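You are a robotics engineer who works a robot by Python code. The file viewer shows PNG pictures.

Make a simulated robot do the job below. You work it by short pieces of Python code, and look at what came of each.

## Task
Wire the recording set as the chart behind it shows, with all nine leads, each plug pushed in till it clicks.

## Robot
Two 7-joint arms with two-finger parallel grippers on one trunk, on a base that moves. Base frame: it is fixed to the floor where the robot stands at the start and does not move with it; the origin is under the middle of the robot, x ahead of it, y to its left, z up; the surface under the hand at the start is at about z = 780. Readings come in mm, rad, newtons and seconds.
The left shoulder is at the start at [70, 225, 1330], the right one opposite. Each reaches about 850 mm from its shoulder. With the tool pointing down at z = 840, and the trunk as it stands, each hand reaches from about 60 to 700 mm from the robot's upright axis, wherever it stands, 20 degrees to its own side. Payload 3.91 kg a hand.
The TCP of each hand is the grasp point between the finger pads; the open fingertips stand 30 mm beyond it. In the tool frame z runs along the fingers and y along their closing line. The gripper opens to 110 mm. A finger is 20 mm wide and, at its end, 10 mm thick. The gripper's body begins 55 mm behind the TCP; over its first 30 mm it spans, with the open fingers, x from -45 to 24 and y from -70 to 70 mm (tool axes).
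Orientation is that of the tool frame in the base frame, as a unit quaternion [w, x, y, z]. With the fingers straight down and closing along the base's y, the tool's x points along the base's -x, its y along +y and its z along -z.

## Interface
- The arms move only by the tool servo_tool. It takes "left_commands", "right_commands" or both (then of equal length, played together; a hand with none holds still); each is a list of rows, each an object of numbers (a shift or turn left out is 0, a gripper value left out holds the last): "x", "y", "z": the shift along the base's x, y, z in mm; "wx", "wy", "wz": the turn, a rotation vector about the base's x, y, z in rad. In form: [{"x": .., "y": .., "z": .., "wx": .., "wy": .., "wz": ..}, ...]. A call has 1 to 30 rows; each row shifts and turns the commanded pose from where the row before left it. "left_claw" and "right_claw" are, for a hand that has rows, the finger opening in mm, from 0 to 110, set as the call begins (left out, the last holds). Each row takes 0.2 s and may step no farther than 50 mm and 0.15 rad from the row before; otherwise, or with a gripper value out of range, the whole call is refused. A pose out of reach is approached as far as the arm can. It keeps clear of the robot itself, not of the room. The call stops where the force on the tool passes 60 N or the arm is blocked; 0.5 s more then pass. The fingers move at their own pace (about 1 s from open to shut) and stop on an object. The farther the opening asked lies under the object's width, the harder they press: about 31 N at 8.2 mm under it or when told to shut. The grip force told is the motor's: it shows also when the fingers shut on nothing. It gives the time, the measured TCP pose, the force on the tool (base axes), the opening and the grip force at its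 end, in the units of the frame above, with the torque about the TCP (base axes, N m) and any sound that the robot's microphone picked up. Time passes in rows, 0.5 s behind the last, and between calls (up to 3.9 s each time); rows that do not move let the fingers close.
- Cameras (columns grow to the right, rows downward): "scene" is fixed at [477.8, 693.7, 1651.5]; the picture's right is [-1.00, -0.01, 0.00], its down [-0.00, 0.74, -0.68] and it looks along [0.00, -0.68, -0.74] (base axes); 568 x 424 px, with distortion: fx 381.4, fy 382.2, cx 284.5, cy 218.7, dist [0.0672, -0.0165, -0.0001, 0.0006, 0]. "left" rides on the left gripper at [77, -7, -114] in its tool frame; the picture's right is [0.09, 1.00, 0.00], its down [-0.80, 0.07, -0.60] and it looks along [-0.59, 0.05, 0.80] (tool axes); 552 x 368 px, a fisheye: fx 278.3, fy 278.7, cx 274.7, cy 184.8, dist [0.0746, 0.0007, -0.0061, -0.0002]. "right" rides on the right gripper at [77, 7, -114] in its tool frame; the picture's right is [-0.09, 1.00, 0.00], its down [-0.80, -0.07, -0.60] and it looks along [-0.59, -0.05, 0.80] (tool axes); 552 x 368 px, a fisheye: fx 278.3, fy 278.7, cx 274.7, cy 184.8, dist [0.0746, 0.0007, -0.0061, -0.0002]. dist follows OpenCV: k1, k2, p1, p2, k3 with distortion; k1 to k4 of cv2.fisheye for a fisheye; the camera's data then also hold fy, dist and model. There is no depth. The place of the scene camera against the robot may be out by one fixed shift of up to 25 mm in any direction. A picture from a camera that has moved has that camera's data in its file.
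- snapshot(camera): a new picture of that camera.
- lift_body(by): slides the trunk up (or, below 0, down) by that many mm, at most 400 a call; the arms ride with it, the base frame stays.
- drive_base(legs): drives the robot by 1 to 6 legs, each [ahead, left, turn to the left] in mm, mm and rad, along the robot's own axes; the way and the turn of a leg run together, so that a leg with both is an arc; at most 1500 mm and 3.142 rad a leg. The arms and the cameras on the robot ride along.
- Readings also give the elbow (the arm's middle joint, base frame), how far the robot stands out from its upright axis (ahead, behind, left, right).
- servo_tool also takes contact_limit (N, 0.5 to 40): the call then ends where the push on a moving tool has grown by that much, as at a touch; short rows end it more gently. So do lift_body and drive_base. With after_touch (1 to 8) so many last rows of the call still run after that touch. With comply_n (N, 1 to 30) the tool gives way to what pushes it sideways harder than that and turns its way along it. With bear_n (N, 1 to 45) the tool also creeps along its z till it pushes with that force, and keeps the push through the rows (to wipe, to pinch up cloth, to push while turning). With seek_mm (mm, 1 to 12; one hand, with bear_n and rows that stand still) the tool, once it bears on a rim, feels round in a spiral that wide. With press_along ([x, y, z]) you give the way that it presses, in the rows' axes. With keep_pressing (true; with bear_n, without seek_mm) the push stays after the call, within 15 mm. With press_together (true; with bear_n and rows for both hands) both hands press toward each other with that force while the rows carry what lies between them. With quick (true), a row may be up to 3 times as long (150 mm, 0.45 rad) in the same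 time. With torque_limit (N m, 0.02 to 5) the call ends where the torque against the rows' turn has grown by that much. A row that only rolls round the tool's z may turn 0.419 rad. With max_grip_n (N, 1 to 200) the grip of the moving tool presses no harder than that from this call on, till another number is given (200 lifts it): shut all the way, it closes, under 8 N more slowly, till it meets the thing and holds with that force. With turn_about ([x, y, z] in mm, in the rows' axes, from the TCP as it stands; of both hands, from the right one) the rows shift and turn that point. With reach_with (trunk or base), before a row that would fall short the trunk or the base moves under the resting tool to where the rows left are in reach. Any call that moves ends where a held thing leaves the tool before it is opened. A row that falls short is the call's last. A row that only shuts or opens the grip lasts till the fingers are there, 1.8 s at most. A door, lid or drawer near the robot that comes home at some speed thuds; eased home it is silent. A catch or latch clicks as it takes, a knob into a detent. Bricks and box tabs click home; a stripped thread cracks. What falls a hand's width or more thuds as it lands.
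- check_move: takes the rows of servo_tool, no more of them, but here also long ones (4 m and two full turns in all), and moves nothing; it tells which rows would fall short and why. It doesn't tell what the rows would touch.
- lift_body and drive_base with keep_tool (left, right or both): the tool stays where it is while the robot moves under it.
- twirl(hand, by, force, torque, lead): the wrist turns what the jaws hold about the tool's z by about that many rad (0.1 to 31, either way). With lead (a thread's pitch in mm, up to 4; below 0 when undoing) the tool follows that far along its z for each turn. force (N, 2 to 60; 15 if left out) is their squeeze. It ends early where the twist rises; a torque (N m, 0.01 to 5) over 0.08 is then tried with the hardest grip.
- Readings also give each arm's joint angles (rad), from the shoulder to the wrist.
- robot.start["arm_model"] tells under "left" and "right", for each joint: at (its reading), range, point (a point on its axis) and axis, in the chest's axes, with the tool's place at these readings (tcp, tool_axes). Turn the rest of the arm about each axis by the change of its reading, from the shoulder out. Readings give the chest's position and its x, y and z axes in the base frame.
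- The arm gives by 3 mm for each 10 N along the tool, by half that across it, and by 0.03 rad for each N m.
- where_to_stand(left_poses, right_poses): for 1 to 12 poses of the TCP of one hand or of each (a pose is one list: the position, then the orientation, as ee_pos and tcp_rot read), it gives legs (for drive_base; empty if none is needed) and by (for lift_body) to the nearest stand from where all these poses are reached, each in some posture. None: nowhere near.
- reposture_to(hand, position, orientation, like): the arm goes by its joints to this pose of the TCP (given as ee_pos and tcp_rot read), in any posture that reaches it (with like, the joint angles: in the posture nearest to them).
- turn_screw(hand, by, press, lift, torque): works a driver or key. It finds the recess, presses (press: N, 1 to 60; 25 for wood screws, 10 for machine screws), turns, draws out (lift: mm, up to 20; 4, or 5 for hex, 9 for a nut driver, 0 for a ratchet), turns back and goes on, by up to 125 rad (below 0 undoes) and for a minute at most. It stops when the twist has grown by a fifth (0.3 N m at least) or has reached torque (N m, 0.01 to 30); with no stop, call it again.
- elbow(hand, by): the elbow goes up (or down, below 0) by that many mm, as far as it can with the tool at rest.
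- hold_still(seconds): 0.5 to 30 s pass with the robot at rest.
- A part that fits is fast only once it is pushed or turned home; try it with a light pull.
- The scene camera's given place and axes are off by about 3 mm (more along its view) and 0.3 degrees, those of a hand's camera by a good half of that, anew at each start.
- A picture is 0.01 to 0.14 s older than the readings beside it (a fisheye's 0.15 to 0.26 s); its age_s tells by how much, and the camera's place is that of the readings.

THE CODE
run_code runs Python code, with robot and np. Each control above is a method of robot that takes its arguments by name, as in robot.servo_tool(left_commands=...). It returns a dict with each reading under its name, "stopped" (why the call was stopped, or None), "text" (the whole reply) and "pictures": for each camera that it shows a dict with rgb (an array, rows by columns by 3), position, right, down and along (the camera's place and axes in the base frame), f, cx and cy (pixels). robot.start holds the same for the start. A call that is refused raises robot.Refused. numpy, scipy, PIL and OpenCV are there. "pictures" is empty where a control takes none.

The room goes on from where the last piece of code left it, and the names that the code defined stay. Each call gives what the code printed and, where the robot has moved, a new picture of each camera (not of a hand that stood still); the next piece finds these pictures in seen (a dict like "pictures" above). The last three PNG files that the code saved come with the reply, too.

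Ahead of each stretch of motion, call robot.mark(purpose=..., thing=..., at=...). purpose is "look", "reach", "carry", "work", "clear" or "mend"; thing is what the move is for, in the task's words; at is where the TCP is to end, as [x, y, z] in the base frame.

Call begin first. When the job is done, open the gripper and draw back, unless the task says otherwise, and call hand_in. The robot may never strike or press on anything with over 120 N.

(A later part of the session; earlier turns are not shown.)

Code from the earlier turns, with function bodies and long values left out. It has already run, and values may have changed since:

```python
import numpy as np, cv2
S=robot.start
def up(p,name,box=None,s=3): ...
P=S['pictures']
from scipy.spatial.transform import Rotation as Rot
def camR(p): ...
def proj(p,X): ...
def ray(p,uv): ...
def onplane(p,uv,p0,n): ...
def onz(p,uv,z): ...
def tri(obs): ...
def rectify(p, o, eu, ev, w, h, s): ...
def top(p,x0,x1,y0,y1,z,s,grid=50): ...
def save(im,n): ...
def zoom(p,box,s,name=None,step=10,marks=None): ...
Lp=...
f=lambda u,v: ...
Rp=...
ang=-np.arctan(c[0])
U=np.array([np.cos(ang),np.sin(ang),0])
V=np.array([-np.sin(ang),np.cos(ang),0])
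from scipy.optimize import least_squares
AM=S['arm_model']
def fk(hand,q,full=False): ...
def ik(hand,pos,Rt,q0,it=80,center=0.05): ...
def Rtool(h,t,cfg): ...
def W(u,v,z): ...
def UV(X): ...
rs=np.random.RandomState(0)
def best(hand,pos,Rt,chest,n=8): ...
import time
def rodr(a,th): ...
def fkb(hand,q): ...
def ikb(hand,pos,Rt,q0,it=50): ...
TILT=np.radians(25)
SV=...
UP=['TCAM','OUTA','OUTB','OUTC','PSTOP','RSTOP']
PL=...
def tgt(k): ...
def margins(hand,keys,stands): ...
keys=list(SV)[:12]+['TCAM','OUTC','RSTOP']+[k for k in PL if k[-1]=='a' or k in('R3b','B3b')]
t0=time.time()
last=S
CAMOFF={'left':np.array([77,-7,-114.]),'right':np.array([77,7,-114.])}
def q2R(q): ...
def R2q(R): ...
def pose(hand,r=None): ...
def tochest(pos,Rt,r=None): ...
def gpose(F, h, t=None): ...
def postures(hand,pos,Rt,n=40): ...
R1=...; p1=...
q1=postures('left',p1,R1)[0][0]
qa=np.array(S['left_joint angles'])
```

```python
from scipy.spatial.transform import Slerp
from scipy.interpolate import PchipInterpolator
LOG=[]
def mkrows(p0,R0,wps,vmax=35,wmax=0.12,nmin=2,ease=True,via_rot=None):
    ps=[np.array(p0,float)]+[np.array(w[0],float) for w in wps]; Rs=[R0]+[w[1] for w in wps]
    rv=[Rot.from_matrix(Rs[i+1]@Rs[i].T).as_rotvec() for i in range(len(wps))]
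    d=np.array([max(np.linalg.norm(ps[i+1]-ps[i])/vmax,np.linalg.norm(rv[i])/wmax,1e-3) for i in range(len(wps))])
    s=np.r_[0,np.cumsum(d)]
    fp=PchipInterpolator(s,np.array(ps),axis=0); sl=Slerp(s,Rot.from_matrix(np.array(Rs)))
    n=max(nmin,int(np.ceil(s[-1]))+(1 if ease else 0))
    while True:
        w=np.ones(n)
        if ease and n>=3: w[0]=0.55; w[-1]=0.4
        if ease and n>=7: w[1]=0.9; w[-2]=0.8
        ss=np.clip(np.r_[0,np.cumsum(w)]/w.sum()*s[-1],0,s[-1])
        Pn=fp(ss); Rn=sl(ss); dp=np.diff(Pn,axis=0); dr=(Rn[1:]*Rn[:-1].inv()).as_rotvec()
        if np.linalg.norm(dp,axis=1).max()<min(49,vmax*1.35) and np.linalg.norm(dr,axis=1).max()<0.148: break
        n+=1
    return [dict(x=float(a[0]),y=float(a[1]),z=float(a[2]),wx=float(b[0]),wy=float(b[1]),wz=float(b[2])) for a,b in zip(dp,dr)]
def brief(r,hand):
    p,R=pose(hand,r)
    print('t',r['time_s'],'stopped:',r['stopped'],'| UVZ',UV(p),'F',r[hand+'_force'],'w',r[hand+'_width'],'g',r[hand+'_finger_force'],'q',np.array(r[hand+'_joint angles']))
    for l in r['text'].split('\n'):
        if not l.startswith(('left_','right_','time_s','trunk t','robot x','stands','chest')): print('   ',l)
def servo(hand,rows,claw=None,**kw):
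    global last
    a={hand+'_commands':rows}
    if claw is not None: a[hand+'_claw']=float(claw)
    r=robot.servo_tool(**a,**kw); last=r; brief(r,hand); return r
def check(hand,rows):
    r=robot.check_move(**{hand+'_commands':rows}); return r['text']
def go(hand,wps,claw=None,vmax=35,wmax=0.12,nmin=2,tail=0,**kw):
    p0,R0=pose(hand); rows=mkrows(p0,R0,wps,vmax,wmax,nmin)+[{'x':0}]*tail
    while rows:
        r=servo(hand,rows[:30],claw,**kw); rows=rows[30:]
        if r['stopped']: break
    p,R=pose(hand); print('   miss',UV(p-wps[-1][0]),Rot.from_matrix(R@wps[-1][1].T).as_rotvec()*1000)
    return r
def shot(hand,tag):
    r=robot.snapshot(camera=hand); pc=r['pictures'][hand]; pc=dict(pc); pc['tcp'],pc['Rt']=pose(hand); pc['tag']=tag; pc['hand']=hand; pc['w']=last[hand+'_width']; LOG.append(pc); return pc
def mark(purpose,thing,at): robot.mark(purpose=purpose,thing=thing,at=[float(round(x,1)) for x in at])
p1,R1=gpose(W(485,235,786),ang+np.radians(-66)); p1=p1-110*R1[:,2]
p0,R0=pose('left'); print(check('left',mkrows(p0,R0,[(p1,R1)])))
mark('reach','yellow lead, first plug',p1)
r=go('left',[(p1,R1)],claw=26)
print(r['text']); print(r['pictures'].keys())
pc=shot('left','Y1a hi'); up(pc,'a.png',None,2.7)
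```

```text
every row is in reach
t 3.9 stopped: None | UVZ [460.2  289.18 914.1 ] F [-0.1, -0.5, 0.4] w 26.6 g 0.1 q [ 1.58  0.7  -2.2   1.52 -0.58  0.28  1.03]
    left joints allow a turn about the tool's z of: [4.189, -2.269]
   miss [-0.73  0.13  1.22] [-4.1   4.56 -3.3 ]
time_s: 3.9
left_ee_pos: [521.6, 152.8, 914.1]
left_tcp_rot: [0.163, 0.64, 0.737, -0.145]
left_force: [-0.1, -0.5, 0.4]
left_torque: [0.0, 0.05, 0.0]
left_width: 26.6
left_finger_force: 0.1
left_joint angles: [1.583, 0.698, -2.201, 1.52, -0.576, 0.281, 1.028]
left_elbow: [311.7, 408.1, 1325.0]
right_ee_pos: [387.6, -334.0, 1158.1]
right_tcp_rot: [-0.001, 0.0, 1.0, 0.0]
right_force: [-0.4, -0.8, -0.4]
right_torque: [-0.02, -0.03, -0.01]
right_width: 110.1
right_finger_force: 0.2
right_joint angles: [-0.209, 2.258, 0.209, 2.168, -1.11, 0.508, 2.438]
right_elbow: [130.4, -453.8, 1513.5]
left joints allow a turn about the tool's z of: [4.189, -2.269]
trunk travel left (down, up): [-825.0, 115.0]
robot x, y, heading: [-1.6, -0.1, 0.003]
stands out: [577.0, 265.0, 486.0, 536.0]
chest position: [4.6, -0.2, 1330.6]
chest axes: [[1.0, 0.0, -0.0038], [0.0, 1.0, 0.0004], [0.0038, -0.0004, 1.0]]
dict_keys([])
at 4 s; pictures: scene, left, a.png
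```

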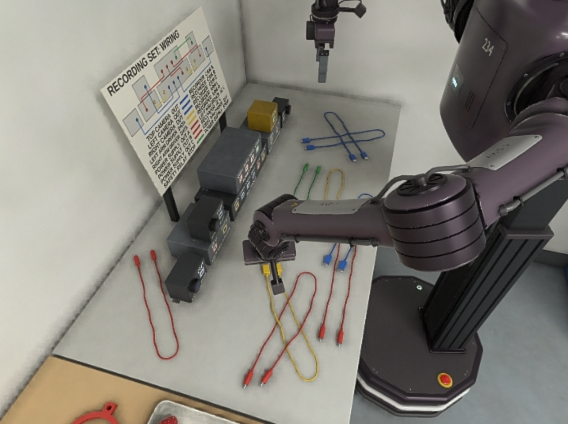

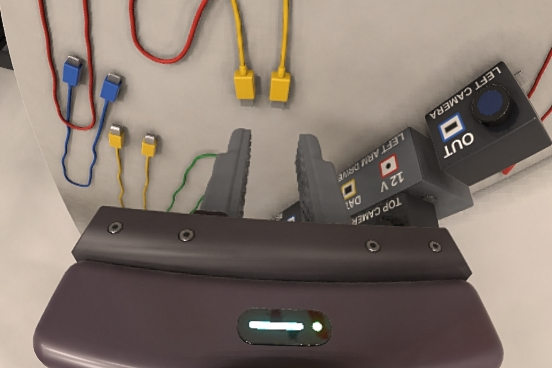

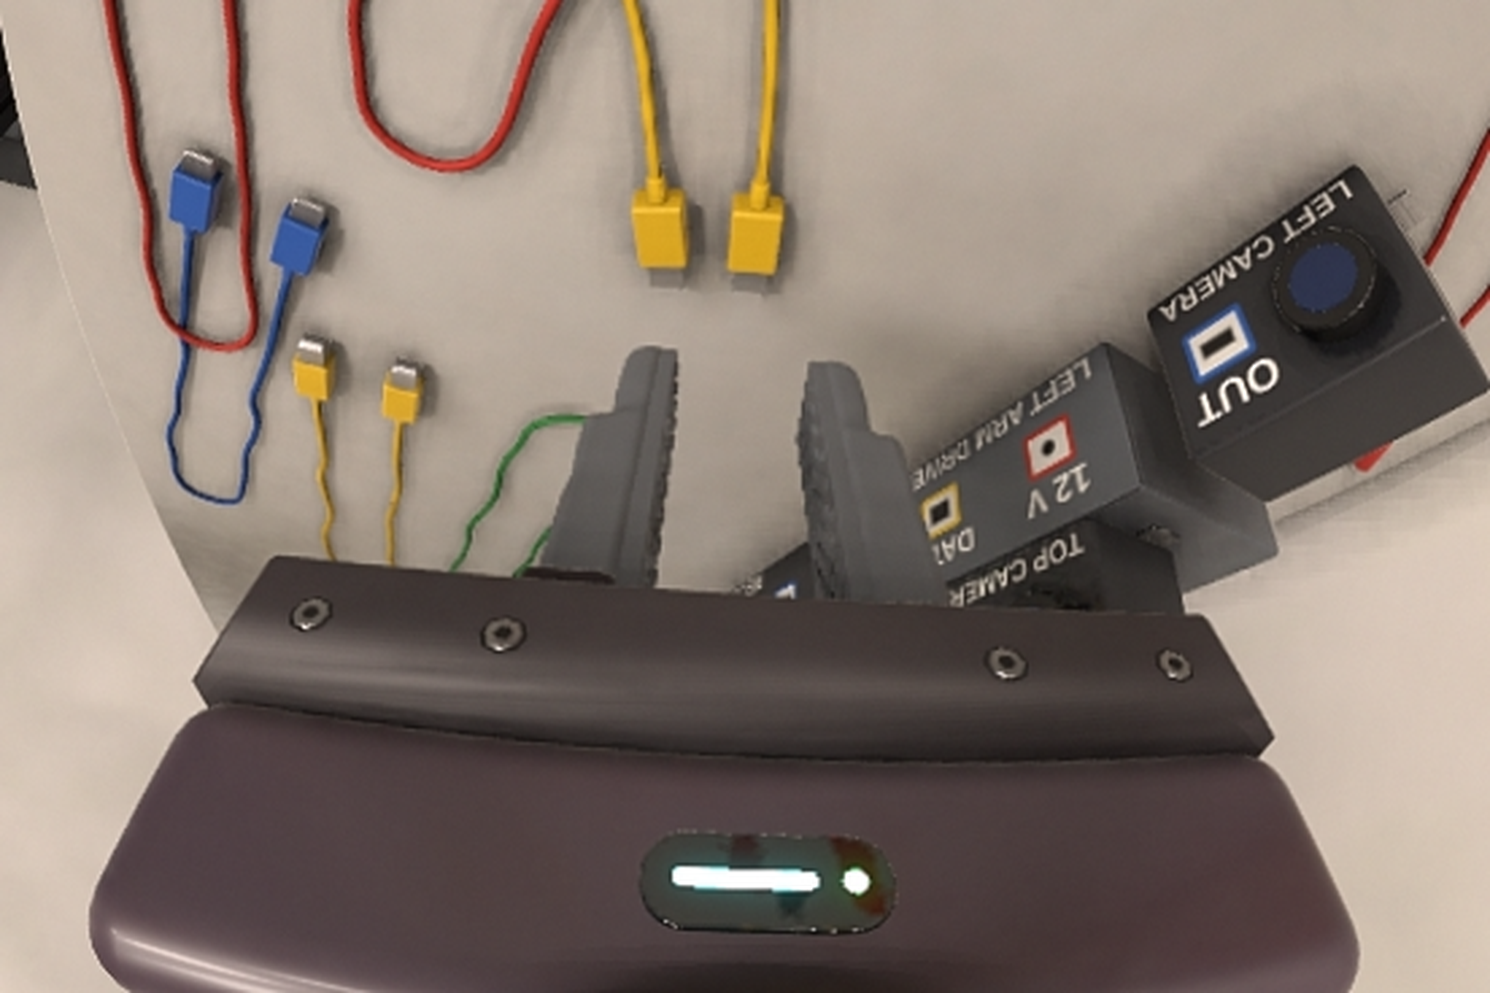

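```python
pA=pc
zoom(pA,(205,50,345,180),9,'a.png',10)
zoom(pA,(330,100,490,215),9,'b.png',10)
zoom(pA,(50,45,170,170),9,'c.png',10)
print(pA['position'],pA['tcp']+pA['Rt']@CAMOFF['left']); print(pA['Rt'].T@camR(pA)); print(pose('left',S)[1].T@camR(P['left']))
```

```text
[498.6 269.9 984.6] [498.58 268.93 984.51]
[[ 0.09 -0.8  -0.59]
 [ 1.    0.07  0.05]
 [-0.   -0.59  0.8 ]]
[[ 0.08 -0.8  -0.59]
 [ 1.    0.07  0.05]
 [ 0.   -0.6   0.8 ]]
at 4 s; pictures: a.png, b.png, c.png
```

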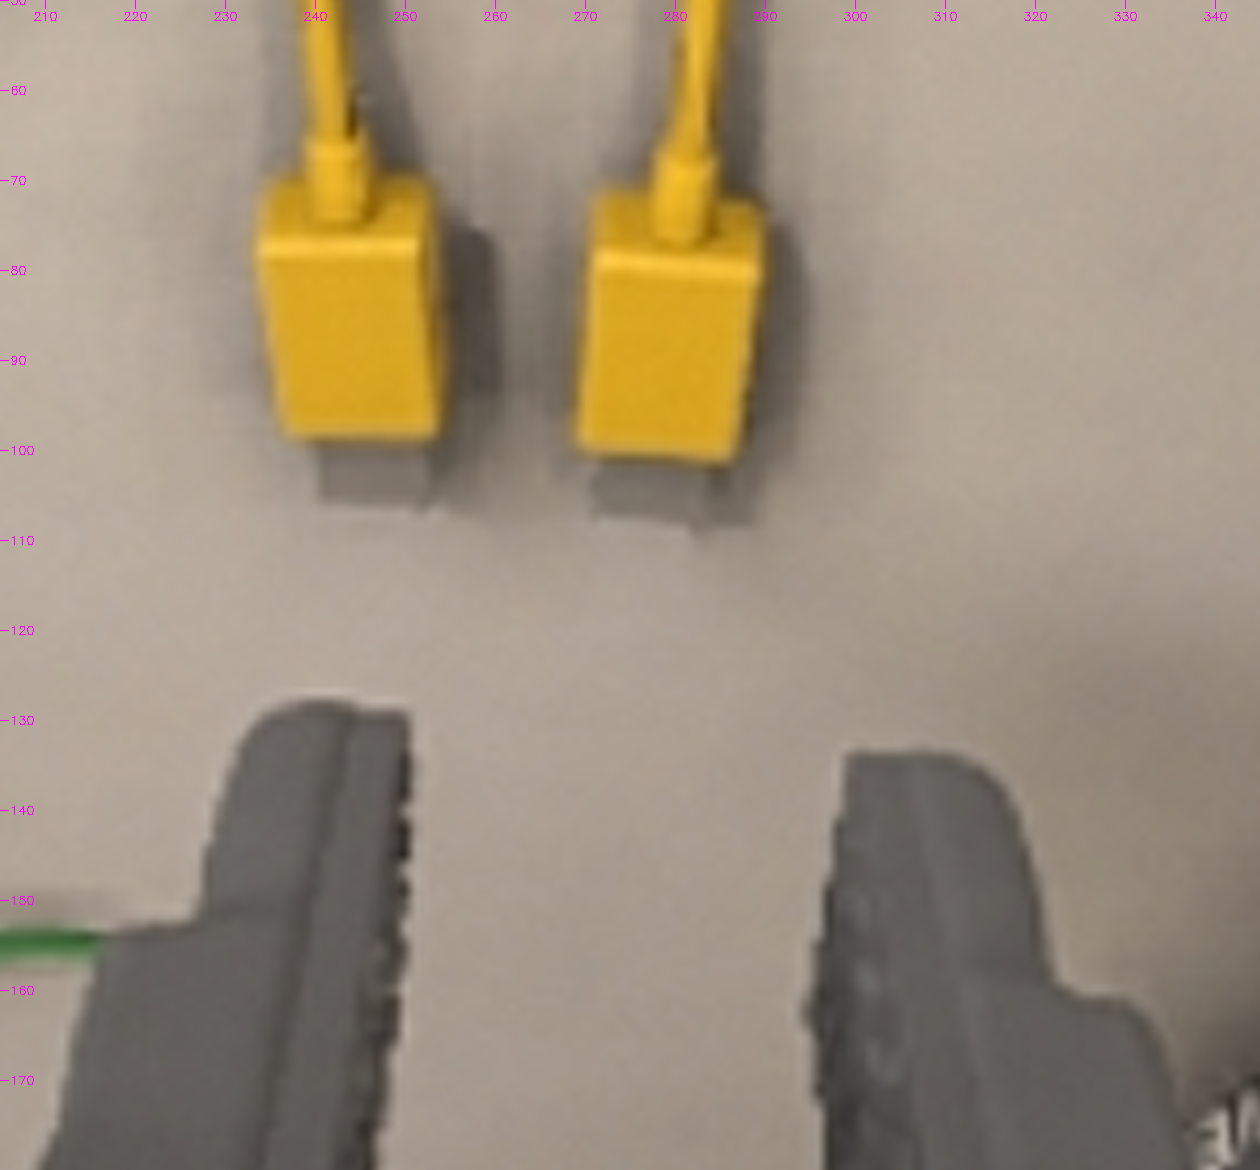

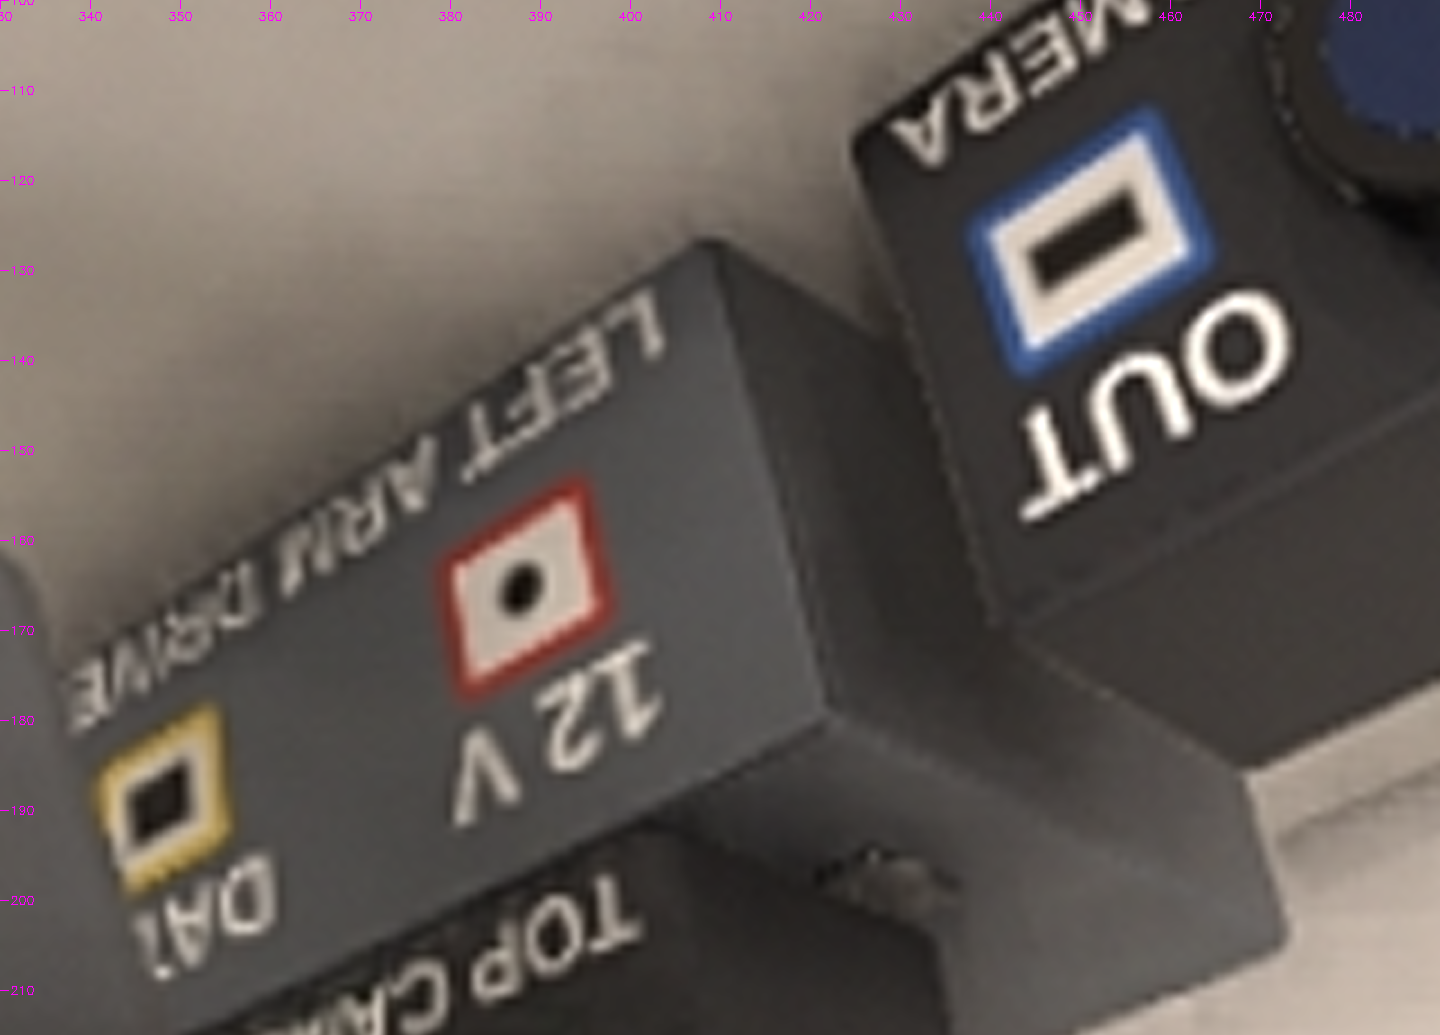

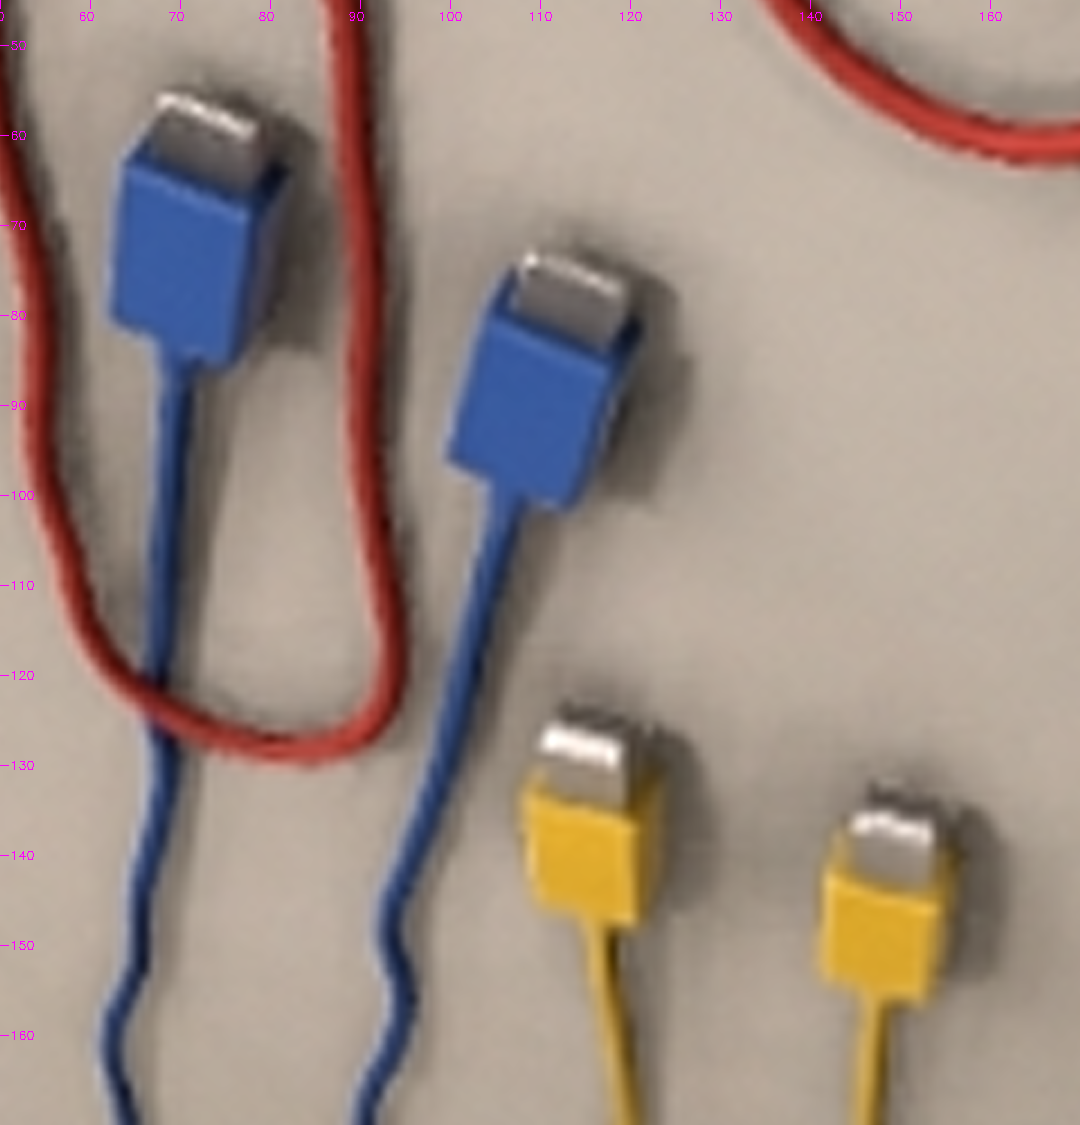

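```python
for h in['left','right']:
    p,R=pose(h,S); print(h,R.T@(P[h]['position']-p)); print(np.round(R.T@camR(P[h]),4)*100)
def mountR(hand):
    sg=1 if hand=='left' else -1; a=np.radians(5)*sg; b=np.radians(36.45)
    rt=np.array([np.sin(a),np.cos(a),0]); fw=np.array([-np.cos(a),np.sin(a),0])
    al=np.sin(b)*fw+np.cos(b)*np.array([0,0,1]); return np.stack([rt,np.cross(al,rt),al],1)
print(mountR('left')*100)
def toolof(pc,hand):
    Rt=camR(pc)@mountR(hand).T; return pc['position']-Rt@CAMOFF[hand],Rt
tp,Rt=toolof(pA,'left'); print(tp,pA['tcp'],Rot.from_matrix(Rt@pA['Rt'].T).as_rotvec()*1000)
for x in [10,8,7]:
    print(x,proj(pA,np.array([tp+Rt@[x,s*13.3,30] for s in(-1,1)])), proj(P['left'],np.array([toolof(P['left'],'left')[0]+toolof(P['left'],'left')[1]@[x,s*55.1,30] for s in(-1,1)])).ravel())
zoom(P['left'],(150,105,200,175),9,'a.png',10);zoom(P['left'],(350,125,410,195),9,'b.png',10);zoom(P['left'],(280,30,330,75),20,'c.png',5)
print(UV(tri([(P['left'],np.array([309.3,146.8])),(pA,np.array([450.7,126.7]))])[0]),tri([(P['left'],np.array([309.3,146.8])),(pA,np.array([450.7,126.7]))])[1])
for a,b in [((271,133.2),(388,165.4)),((237.2,122.2),(347.8,189.2))]:
    X,e=tri([(P['left'],np.array(a)),(pA,np.array(b))]);print(UV(X),e)
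```

```text
left [  77.94   -7.29 -113.27]
[[  8.46 -80.01 -59.39]
 [ 99.64   7.03   4.71]
 [  0.41 -59.58  80.31]]
right [  76.63    6.7  -114.35]
[[ -8.95 -80.02 -59.3 ]
 [ 99.6   -7.26  -5.25]
 [ -0.11 -59.53  80.35]]
[[  8.72 -80.13 -59.19]
 [ 99.62   7.01   5.18]
 [  0.   -59.41  80.44]]
[521.57 153.74 914.22] [521.6 152.8 914.1] [ 0.   -1.42 -1.23]
10 [[253.24 127.49]
 [299.97 131.23]] [181.04 123.31 369.28 138.29]
8 [[253.07 130.69]
 [299.51 134.38]] [181.31 126.47 368.43 141.25]
7 [[252.99 132.27]
 [299.28 135.93]] [181.45 128.04 368.01 142.73]
[641.93 309.47 810.17] [array([0.2, 0.5]), array([-1.1, -0.3])]
[639.92 224.14 811.81] [array([0.1, 0.2]), array([-0.3, -0.1])]
[639.64 153.48 812.14] [array([-0. , -0.2]), array([0.2, 0.1])]
at 4 s; pictures: a.png, b.png, c.png
```

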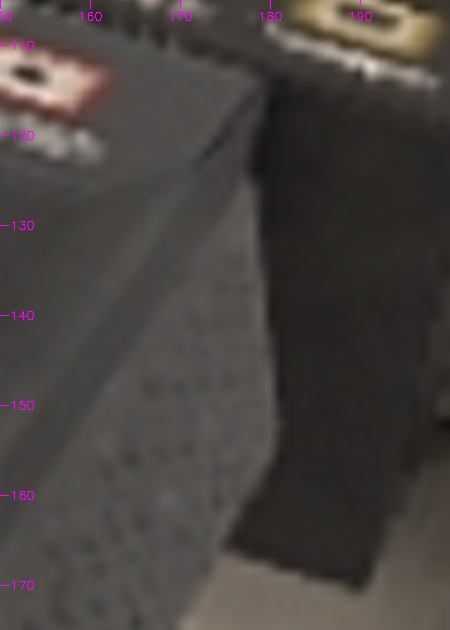

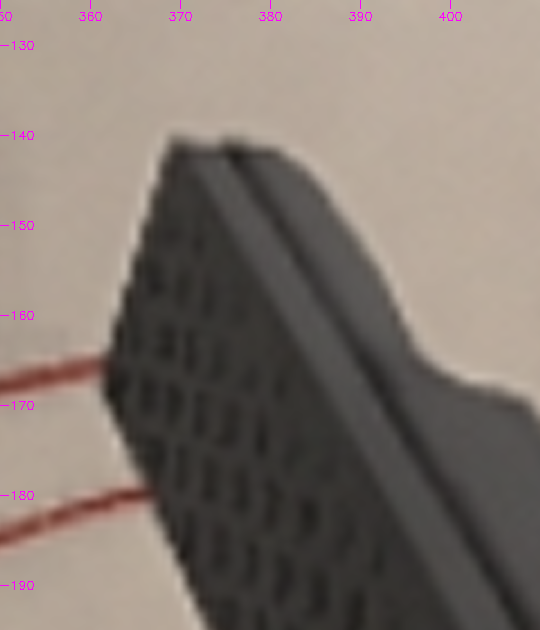

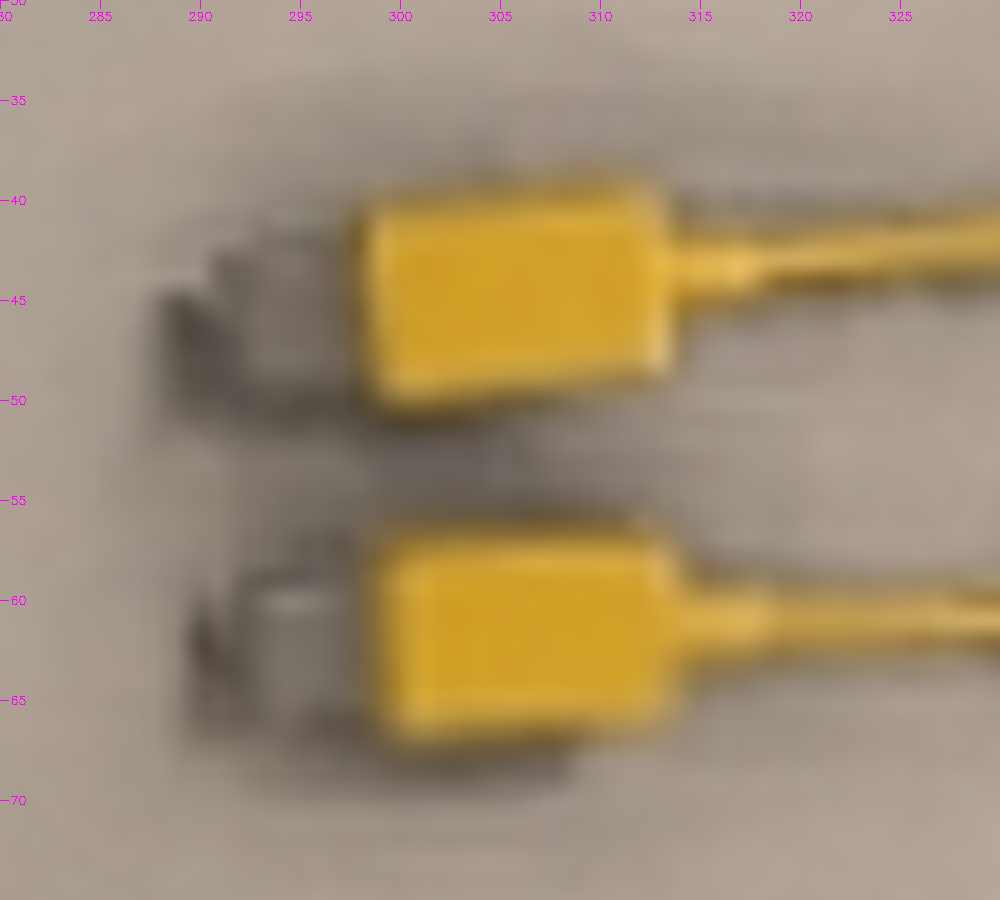

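```python
P0L=dict(P['left']);P0L['hand']='left';P0L['tag']='L0';P0R=dict(P['right']);P0R['hand']='right';P0R['tag']='R0';P0S=dict(P['scene']);P0S['hand']='scene';P0S['tag']='S0'
CAL={'left':np.zeros(6),'right':np.zeros(6),'scene':np.zeros(6)}
def cal(p,c=None,extra=None):
    c=CAL[p['hand']] if c is None else c
    if extra is not None: c=c+extra
    R=camR(p); q=dict(p); q['position']=p['position']+R@c[:3]; R2=R@Rot.from_rotvec(c[3:]).as_matrix()
    q['right'],q['down'],q['along']=R2[:,0],R2[:,1],R2[:,2]; return q
OBS=[]  # (pic,name,uv,sigma)
for k in Lp:
    if k in SV: OBS.append((P0L,k,Lp[k],0.4))
for k in Rp:
    if k in SV: OBS.append((P0R,k,Rp[k],0.5))
OBS+=[(pA,'LCAM',(450.7,126.7),.3),(pA,'LD12',(388,165.4),.3),(pA,'LDdata',(347.8,189.2),.3)]
OBS+=[(P0L,'y1a',(306.6,61.8),.4),(P0L,'y1b',(305.8,44.7),.4),(pA,'y1a',(279.0,90.0),.4),(pA,'y1b',(243.9,88),.4),(P0R,'y1a',Rp['y2'],1),(P0R,'y1b',Rp['y1'],1)]
OBS+=[(pA,'b1b',(70,73.7),.5),(pA,'b1a',(108.6,90.8),.5),(pA,'y2b',(114.7,140),.5),(pA,'y2a',(148.3,149.3),.5),
      (P0R,'b1b',f(1419,59),.8),(P0R,'b1a',f(1385,131),.8),(P0R,'y2b',f(1262,89),.8),(P0R,'y2a',f(1236,171),.8)]
# points fixed in the tool frame: (pic, xyz, uv)
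FOBS=[(pA,(9,-13.3,30),(250.6,129.2)),(pA,(9,13.3,30),(298.9,133.6)),(P0L,(9,55.1,30),(368.8,140.3)),(P0L,(9,-55.1,30),(177.3,125))]
def BA(verbose=True,psig=(0.4,0.001)):
    names=sorted({o[1] for o in OBS}); pics=[]
    for o in OBS:
        if not any(o[0] is p for p in pics): pics.append(o[0])
    pi={id(p):i for i,p in enumerate(pics)}
    X0=[]
    for n in names:
        ob=[(cal(o[0]),np.array(o[2],float)) for o in OBS if o[1]==n]
        X0.append(tri(ob)[0] if len(ob)>1 else onplane(ob[0][0],ob[0][1],W(638,0,0),U))
    ni={n:i for i,n in enumerate(names)}
    byp=[[o for o in OBS if o[0] is p] for p in pics]
    def un(x):
        C={'left':x[:6],'right':x[6:12]}; g=x[12:16]; E=x[16:16+6*len(pics)].reshape(-1,6); X=x[16+6*len(pics):].reshape(-1,3); return C,g,E,X
    def res(x,parts=False):
        C,g,E,X=un(x); r=[];det=[]
        for i,p in enumerate(pics):
            q=cal(p,C[p['hand']],E[i]); ob=byp[i]
            e=proj(q,X[[ni[o[1]] for o in ob]])-np.array([o[2] for o in ob]); r.append((e/np.array([o[3] for o in ob])[:,None]).ravel()); det.append((p['tag'],[o[1] for o in ob],e))
        for p,xyz,uv in FOBS:
            tp,Rt=toolof(p,p['hand']); e=proj(cal(p,C[p['hand']]),tp+Rt@np.array(xyz))-uv; r.append(e/[0.7,1.5]); det.append(('fing',[xyz],e[None]))
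        for h in C: r.append(C[h]/([1.7]*3+[0.003]*3))
        r.append((E/([psig[0]]*3+[psig[1]]*3)).ravel())
        n=np.array([np.cos(g[0]),np.sin(g[0]),0])
        for k in names:
            if k in SV: r.append([(X[ni[k]]@n-g[1])/0.4,(X[ni[k]][2]-(g[3] if k in UP else g[2]))/0.3])
        return det if parts else np.concatenate(r)
    x0=np.r_[CAL['left'],CAL['right'],ang,636,815,885,np.zeros(6*len(pics)),np.ravel(X0)]
    s=least_squares(res,x0,x_scale='jac',loss='soft_l1',f_scale=2); C,g,E,X=un(s.x)
    cov=np.linalg.pinv(s.jac.T@s.jac); sd=np.sqrt(np.diag(cov))
    if verbose:
        print('cost',s.cost,'face',np.degrees(g[0]),g[1:],'sd',np.degrees(sd[12]),sd[13:16])
        for h in C: print(h,C[h][:3],C[h][3:]*1000)
        for t,n,e in res(s.x,True): print(t,'max',np.abs(e).max().round(2),'rms',np.sqrt((e**2).mean()).round(2))
    return C,g,{n:X[i] for i,n in enumerate(names)},{p['tag']:E[i] for i,p in enumerate(pics)}
C,g,PT,E=BA()
for k in PT: print(k,UV(PT[k]))
print(E)
```

```text
cost 10.437671955994434 face -15.9719343425174 [638.13 812.72 882.28] sd 0.14231998010842273 [0.9  1.08 1.08]
left [ 0.84 -0.67  2.66] [-0.21  1.67 -0.08]
right [-0.4  -0.34  3.09] [ 0.07 -2.7   0.41]
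L0 max 0.65 rms 0.16
R0 max 0.58 rms 0.22
Y1a hi max 0.17 rms 0.08
fing max 0.23 rms 0.17
fing max 0.67 rms 0.62
fing max 0.24 rms 0.22
fing max 0.46 rms 0.33
ARML [638.27  61.38 812.71]
ARMR [ 637.68 -188.67  812.72]
CAMA [638.1   11.57 812.74]
CAMB [637.98 -38.53 812.71]
CAMC [637.85 -88.65 812.71]
LCAM [639.17 310.78 812.74]
LD12 [638.72 225.74 812.72]
LDdata [638.49 155.62 812.7 ]
OUTA [638.09  11.94 882.26]
OUTB [638.01 -38.06 882.28]
OUTC [637.98 -88.17 882.3 ]
PSTOP [ 637.81 -138.55  882.3 ]
RCAM [ 636.91 -439.74  812.71]
RD12 [ 637.25 -354.37  812.75]
RDdata [ 637.32 -283.51  812.7 ]
REC12 [ 637.71 -138.3   812.69]
RSTOP [ 637.36 -318.05  882.25]
TCAM [638.58 165.55 882.28]
b1a [333.9  157.08 786.71]
b1b [289.61 163.37 784.89]
y1a [487.39 238.58 790.39]
y1b [458.66 224.71 790.19]
y2a [388.24  73.45 790.05]
y2b [343.31  71.59 789.66]
{'L0': array([ 0.16,  0.05, -0.19,  0.  ,  0.  ,  0.  ]), 'R0': array([-0.02, -0.02,  0.13,  0.  , -0.  ,  0.  ]), 'Y1a hi': array([-0.  ,  0.  ,  0.15, -0.  , -0.  , -0.  ])}
at 4 s; pictures: none, as the robot has not moved
```

```python
def setframe(a):
    global ang,U,V
    ang=a;U=np.array([np.cos(a),np.sin(a),0]);V=np.array([-np.sin(a),np.cos(a),0])
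CAL.update(C); setframe(g[0])
qA=cal(pA)
for nm,cs in {'a':[(271.0,78.3),(289.7,79.7),(286.8,101.2),(268.7,99.8)],'b':[(233.5,77),(251.9,76.8),(253.7,98.7),(236.4,98.5)]}.items():
    Xs=np.array([onz(qA,c,790.3) for c in cs]); d=(Xs[2]+Xs[3]-Xs[0]-Xs[1])/2
    print(nm,UV(Xs.mean(0)),'len',np.linalg.norm(d),'w',np.linalg.norm(Xs[0]-Xs[1]),np.linalg.norm(Xs[2]-Xs[3]),'h',np.degrees(np.arctan2(d[1],d[0])-ang))
    if nm=='a': Xa=Xs
for z in [778,777,776,775]: print(z,proj(qA,np.c_[Xa[:2,:2],[z,z]]).ravel())
def topv(pc,c,h,z,half=(45,45),s=10,name=None,grid=10):
    # view from above, heading h pointing up, centred at c
    H=np.array([np.cos(h),np.sin(h),0]);Lf=np.array([-np.sin(h),np.cos(h),0]); c=np.array([c[0],c[1],z])
    im=rectify(pc,c+half[0]*Lf+half[1]*H,-Lf,-H,2*half[0],2*half[1],s).copy()
    for a in range(-int(half[0]//grid)*grid,int(half[0])+1,grid):
        u=int((half[0]-a)*s); cv2.putText(im,str(a),(u-8,14),0,0.45,(255,0,255),1)
        for b in range(-int(half[1]//grid)*grid,int(half[1])+1,grid):
            v=int((half[1]-b)*s); cv2.drawMarker(im,(u,v),(255,0,255),cv2.MARKER_CROSS,13 if (a==0 and b==0) else 5,1)
    for b in range(-int(half[1]//grid)*grid,int(half[1])+1,grid): cv2.putText(im,str(b),(2,int((half[1]-b)*s)+4),0,0.45,(255,0,255),1)
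    if name: save(im,name)
    return im
d=(Xa[2]+Xa[3]-Xa[0]-Xa[1])/2; hY=np.arctan2(d[1],d[0]); cY=Xa.mean(0)
topv(qA,cY,hY,790.3,name='a.png');
```

```text
a [486.84 239.8  790.3 ] len 26.5767607087511 w 16.373212870622215 17.187782422159263 h -65.90585817832282
b [457.93 225.98 790.3 ] len 26.560097104938365 w 16.278664407595258 16.536558554118283 h -61.72681600241298
778 [271.66  69.58 289.78  70.95]
777 [271.71  68.9  289.79  70.26]
776 [271.77  68.22 289.79  69.58]
775 [271.82  67.54 289.8   68.9 ]
at 4 s; pictures: a.png
```

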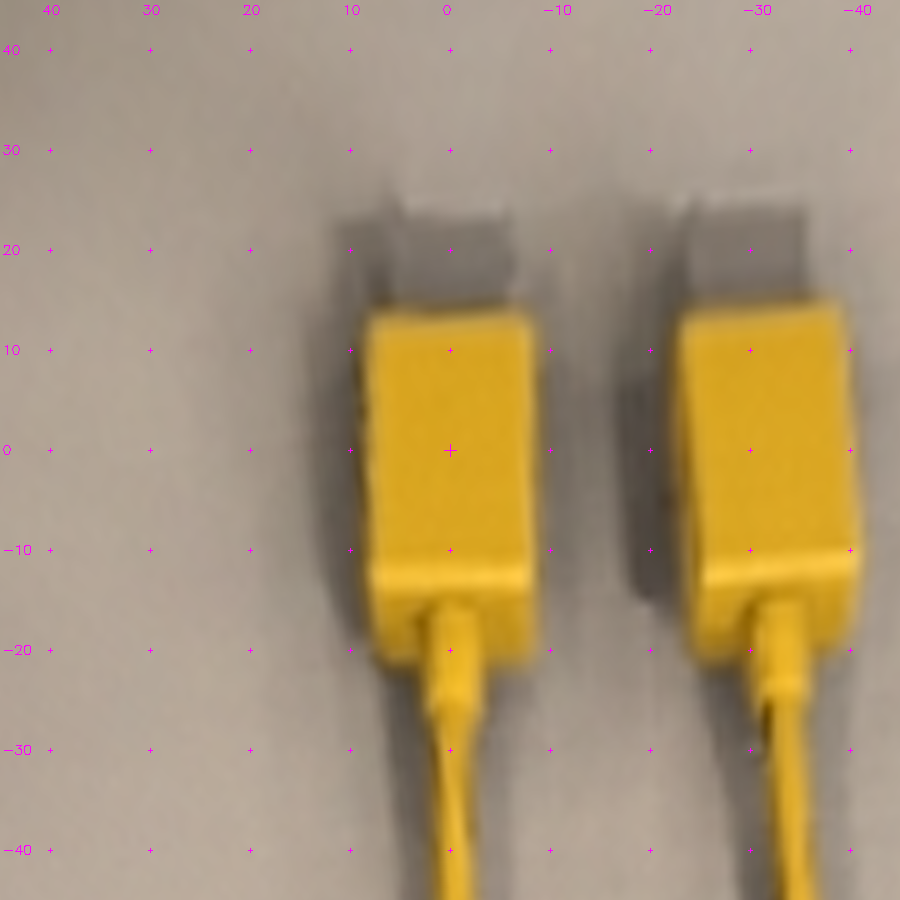

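```python
def Hh(h): return np.array([np.cos(h),np.sin(h),0])
def Lh(h): return np.array([-np.sin(h),np.cos(h),0])
Fg=np.array([cY[0],cY[1],783.])-1.5*Hh(hY)
pg,Rg=gpose(Fg,hY)
mark('reach','yellow lead, first plug',pg)
r=go('left',[(pg-22*Rg[:,2],Rg)],claw=21.5,vmax=30,tail=2)
pB=shot('left','Y1a lo'); print(toolof(pB,'left')[0],pB['tcp'])
zoom(pB,(190,60,350,200),8,'a.png',10)
topv(cal(pB),cY,hY,790.3,name='b.png');
```

```text
t 5.4 stopped: None | UVZ [476.26 261.03 830.6 ] F [0.0, 0.3, 1.1] w 21.1 g 0.0 q [ 1.36  0.51 -2.17  1.25 -0.48  0.27  1.  ]
    left joints allow a turn about the tool's z of: [4.189, -3.665]
   miss [-0.99 -0.21  0.47] [-1.1   1.39 -4.34]
[529.97 118.74 830.3 ] [529.7 119.9 830.6]
at 5 s; pictures: scene, left, a.png, b.png
```

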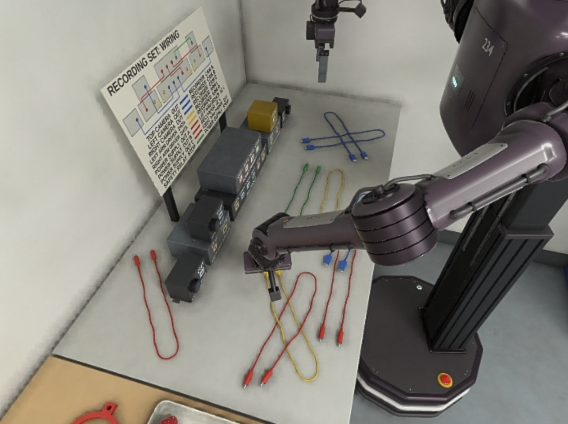

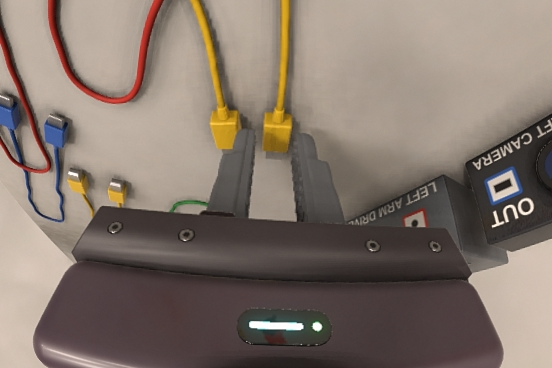

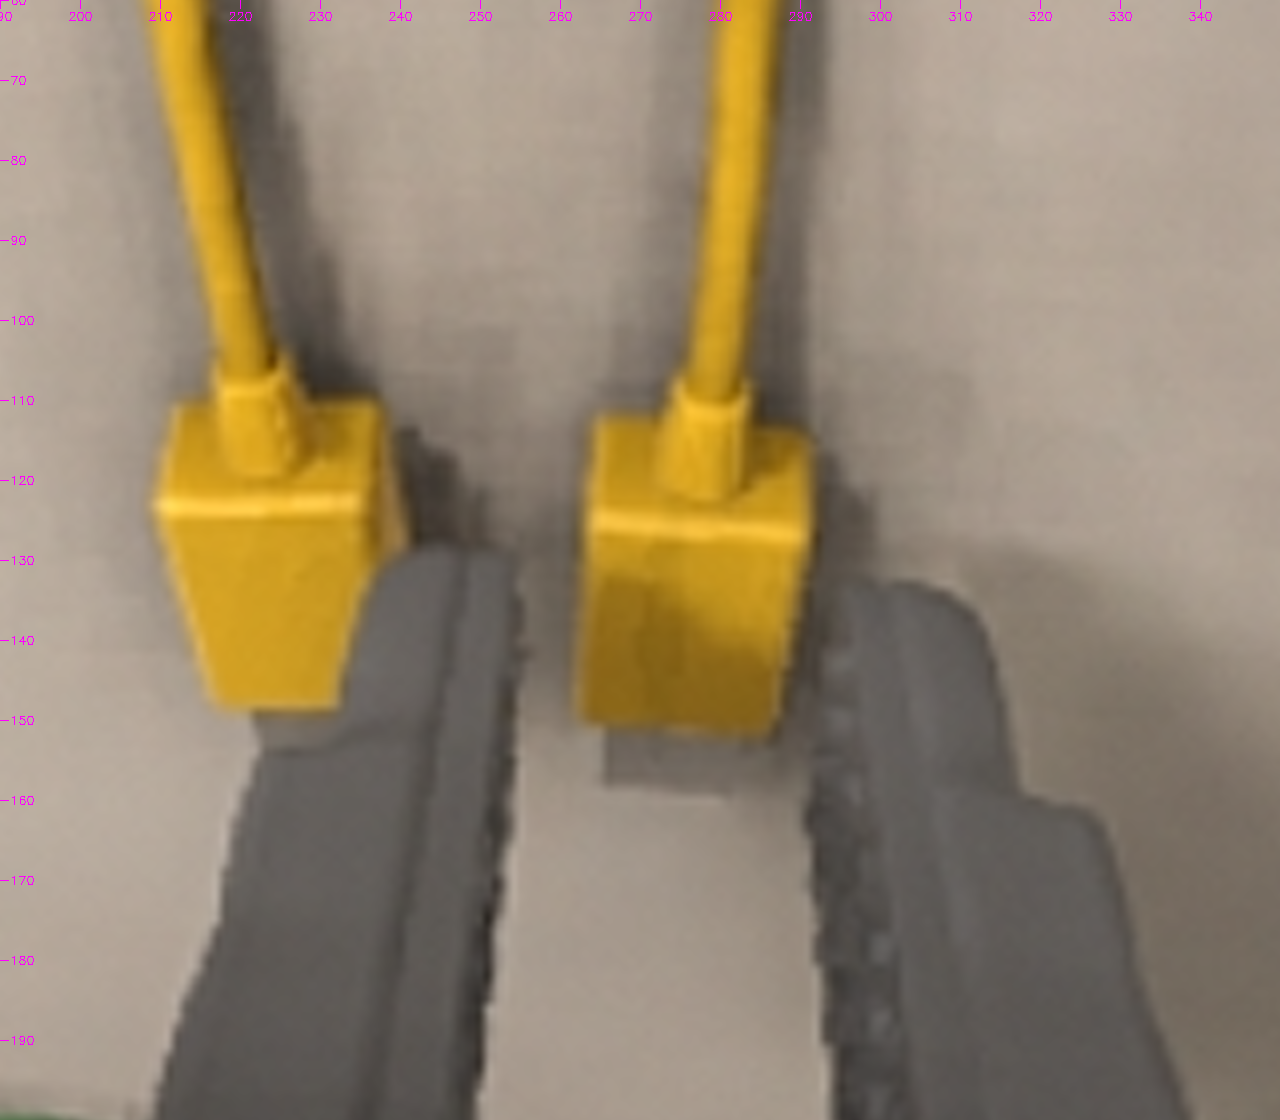

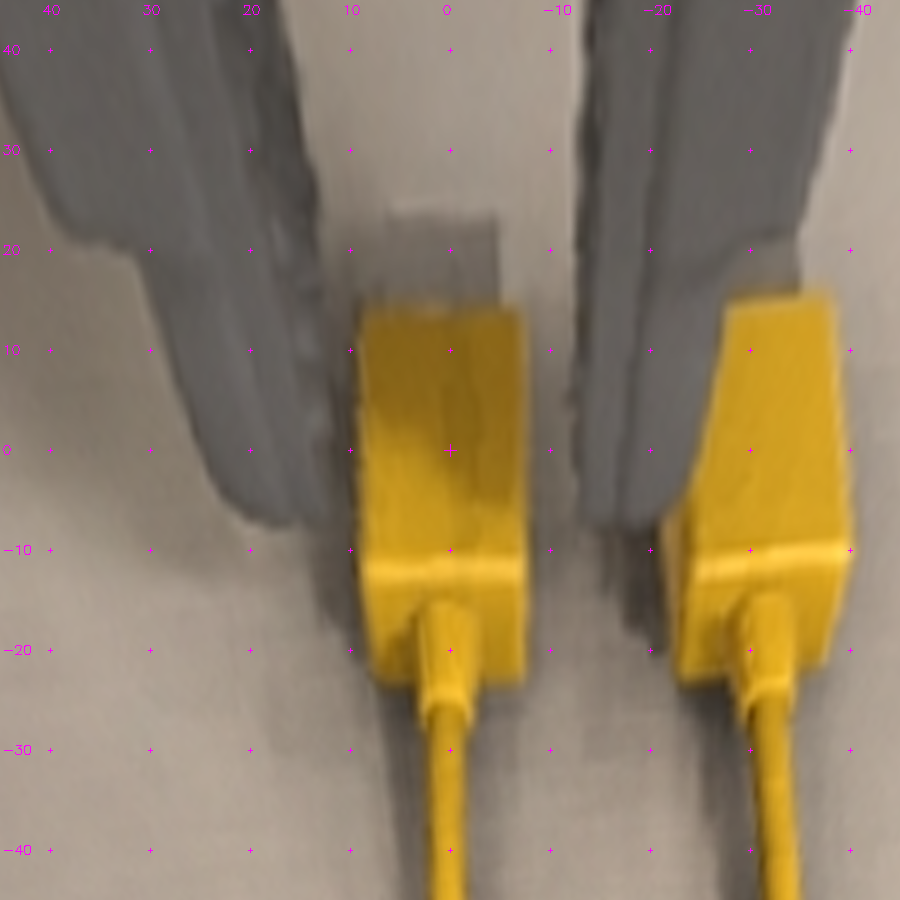

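```python
def gorel(hand,pc,wps,claw=None,vmax=35,wmax=0.12,nmin=2,tail=0,extra=(),**kw):
    # rows measured from the tool pose that belongs to picture pc
    p0,R0=toolof(pc,hand); rows=mkrows(p0,R0,wps,vmax,wmax,nmin)+list(extra)+[{'x':0}]*tail
    return servo(hand,rows,claw,**kw)
cY2=cY+0.7*Lh(hY)+0.6*Hh(hY)
Fg=np.array([cY2[0],cY2[1],783.])-1.5*Hh(hY); pg,Rg=gpose(Fg,hY)
r=gorel('left',pB,[(pg+[0,0,2.5],Rg)],vmax=8,extra=[{'z':-1.0}]*6,contact_limit=3)
p,R=pose('left'); print('corner z',(p+R@[10,0,30])[2],(p+R@[9,0,30])[2])
pC=shot('left','Y1a touch'); p,R=toolof(pC,'left'); print('corner z',(p+R@[10,0,30])[2])
zoom(pC,(210,90,340,200),9,'a.png',10);
```

```text
t 7.5 stopped: stopped in row 7 (left hand): the force on the tool changed by as much as was asked; the commanded pose now lies on the row's line, as far along as the tool got | UVZ [480.99 253.23 811.7 ] F [-0.7, 0.6, 0.5] w 21.1 g 0.1 q [ 1.31  0.46 -2.16  1.19 -0.46  0.26  1.  ]
    left joints allow a turn about the tool's z of: [4.189, -3.84]
    stopped in row 7 (left hand): the force on the tool changed by as much as was asked; the commanded pose now lies on the row's line, as far along as the tool got
corner z 780.2890801753076 780.7127880920455
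corner z 779.8874379430761
at 8 s; pictures: scene, left, a.png
```

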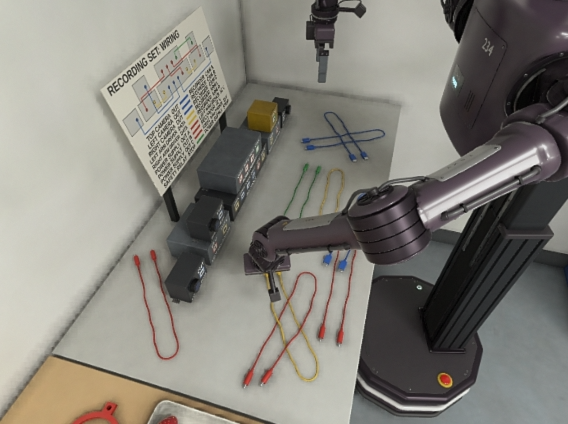

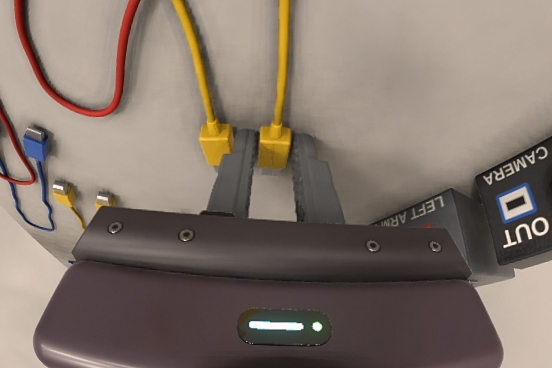

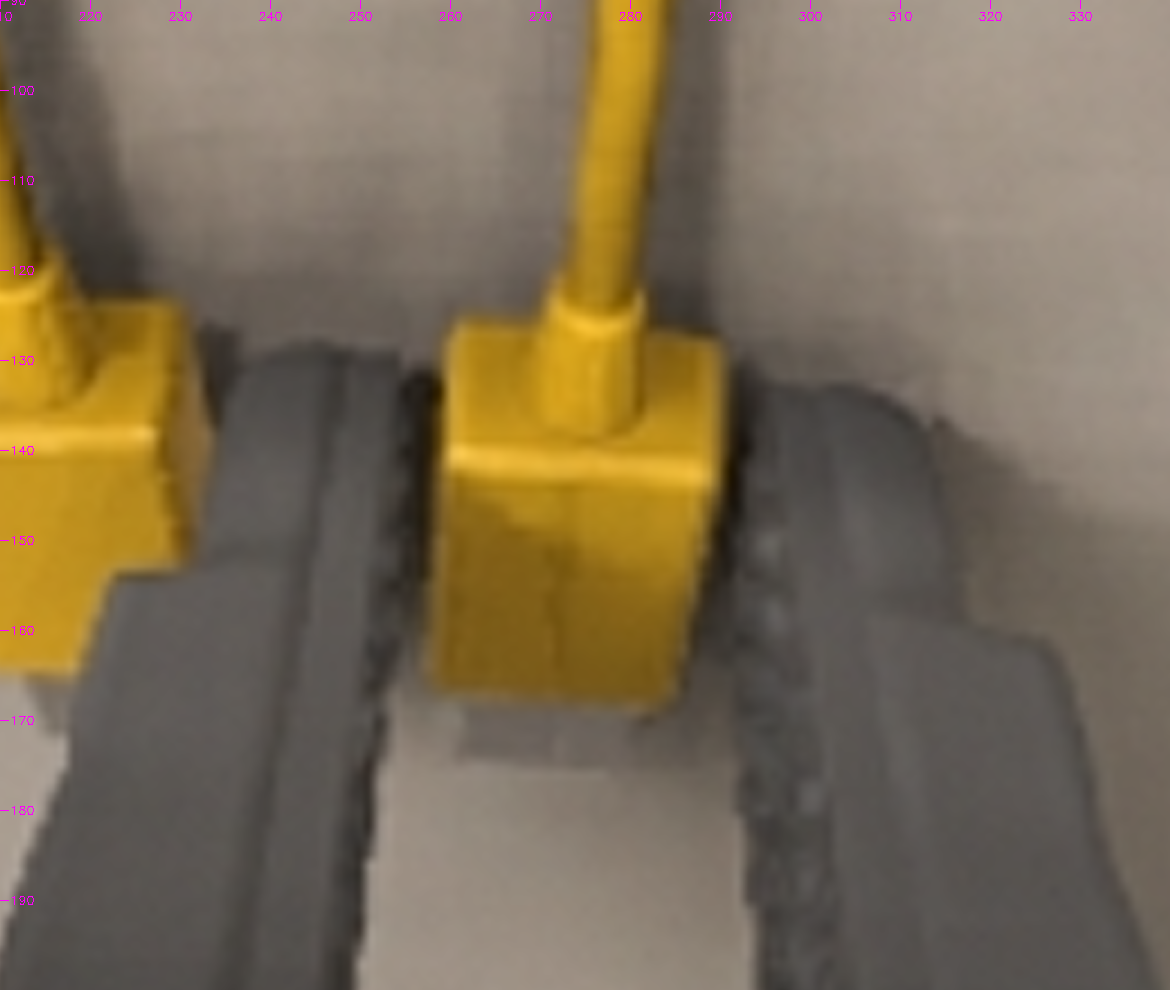

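```python
r=servo('left',[{'z':0.4},{'x':0},{'x':0}],claw=5)
pD=shot('left','Y1a grip'); print(toolof(pD,'left')[0],pD['tcp'])
zoom(pD,(230,105,320,190),12,'a.png',10);
zoom(pB,(455,150,535,225),12,'b.png',10);
zoom(pC,(465,165,545,240),12,'c.png',10);
```

```text
t 8.8 stopped: None | UVZ [480.88 253.61 812.  ] F [-0.7, -0.1, 1.0] w 15.5 g 30.9 q [ 1.31  0.46 -2.16  1.19 -0.46  0.26  1.  ]
    left joints allow a turn about the tool's z of: [4.189, -3.84]
[533.98 111.29 811.59] [532.1 111.5 812. ]
at 9 s; pictures: scene, left, a.png, b.png, c.png
```

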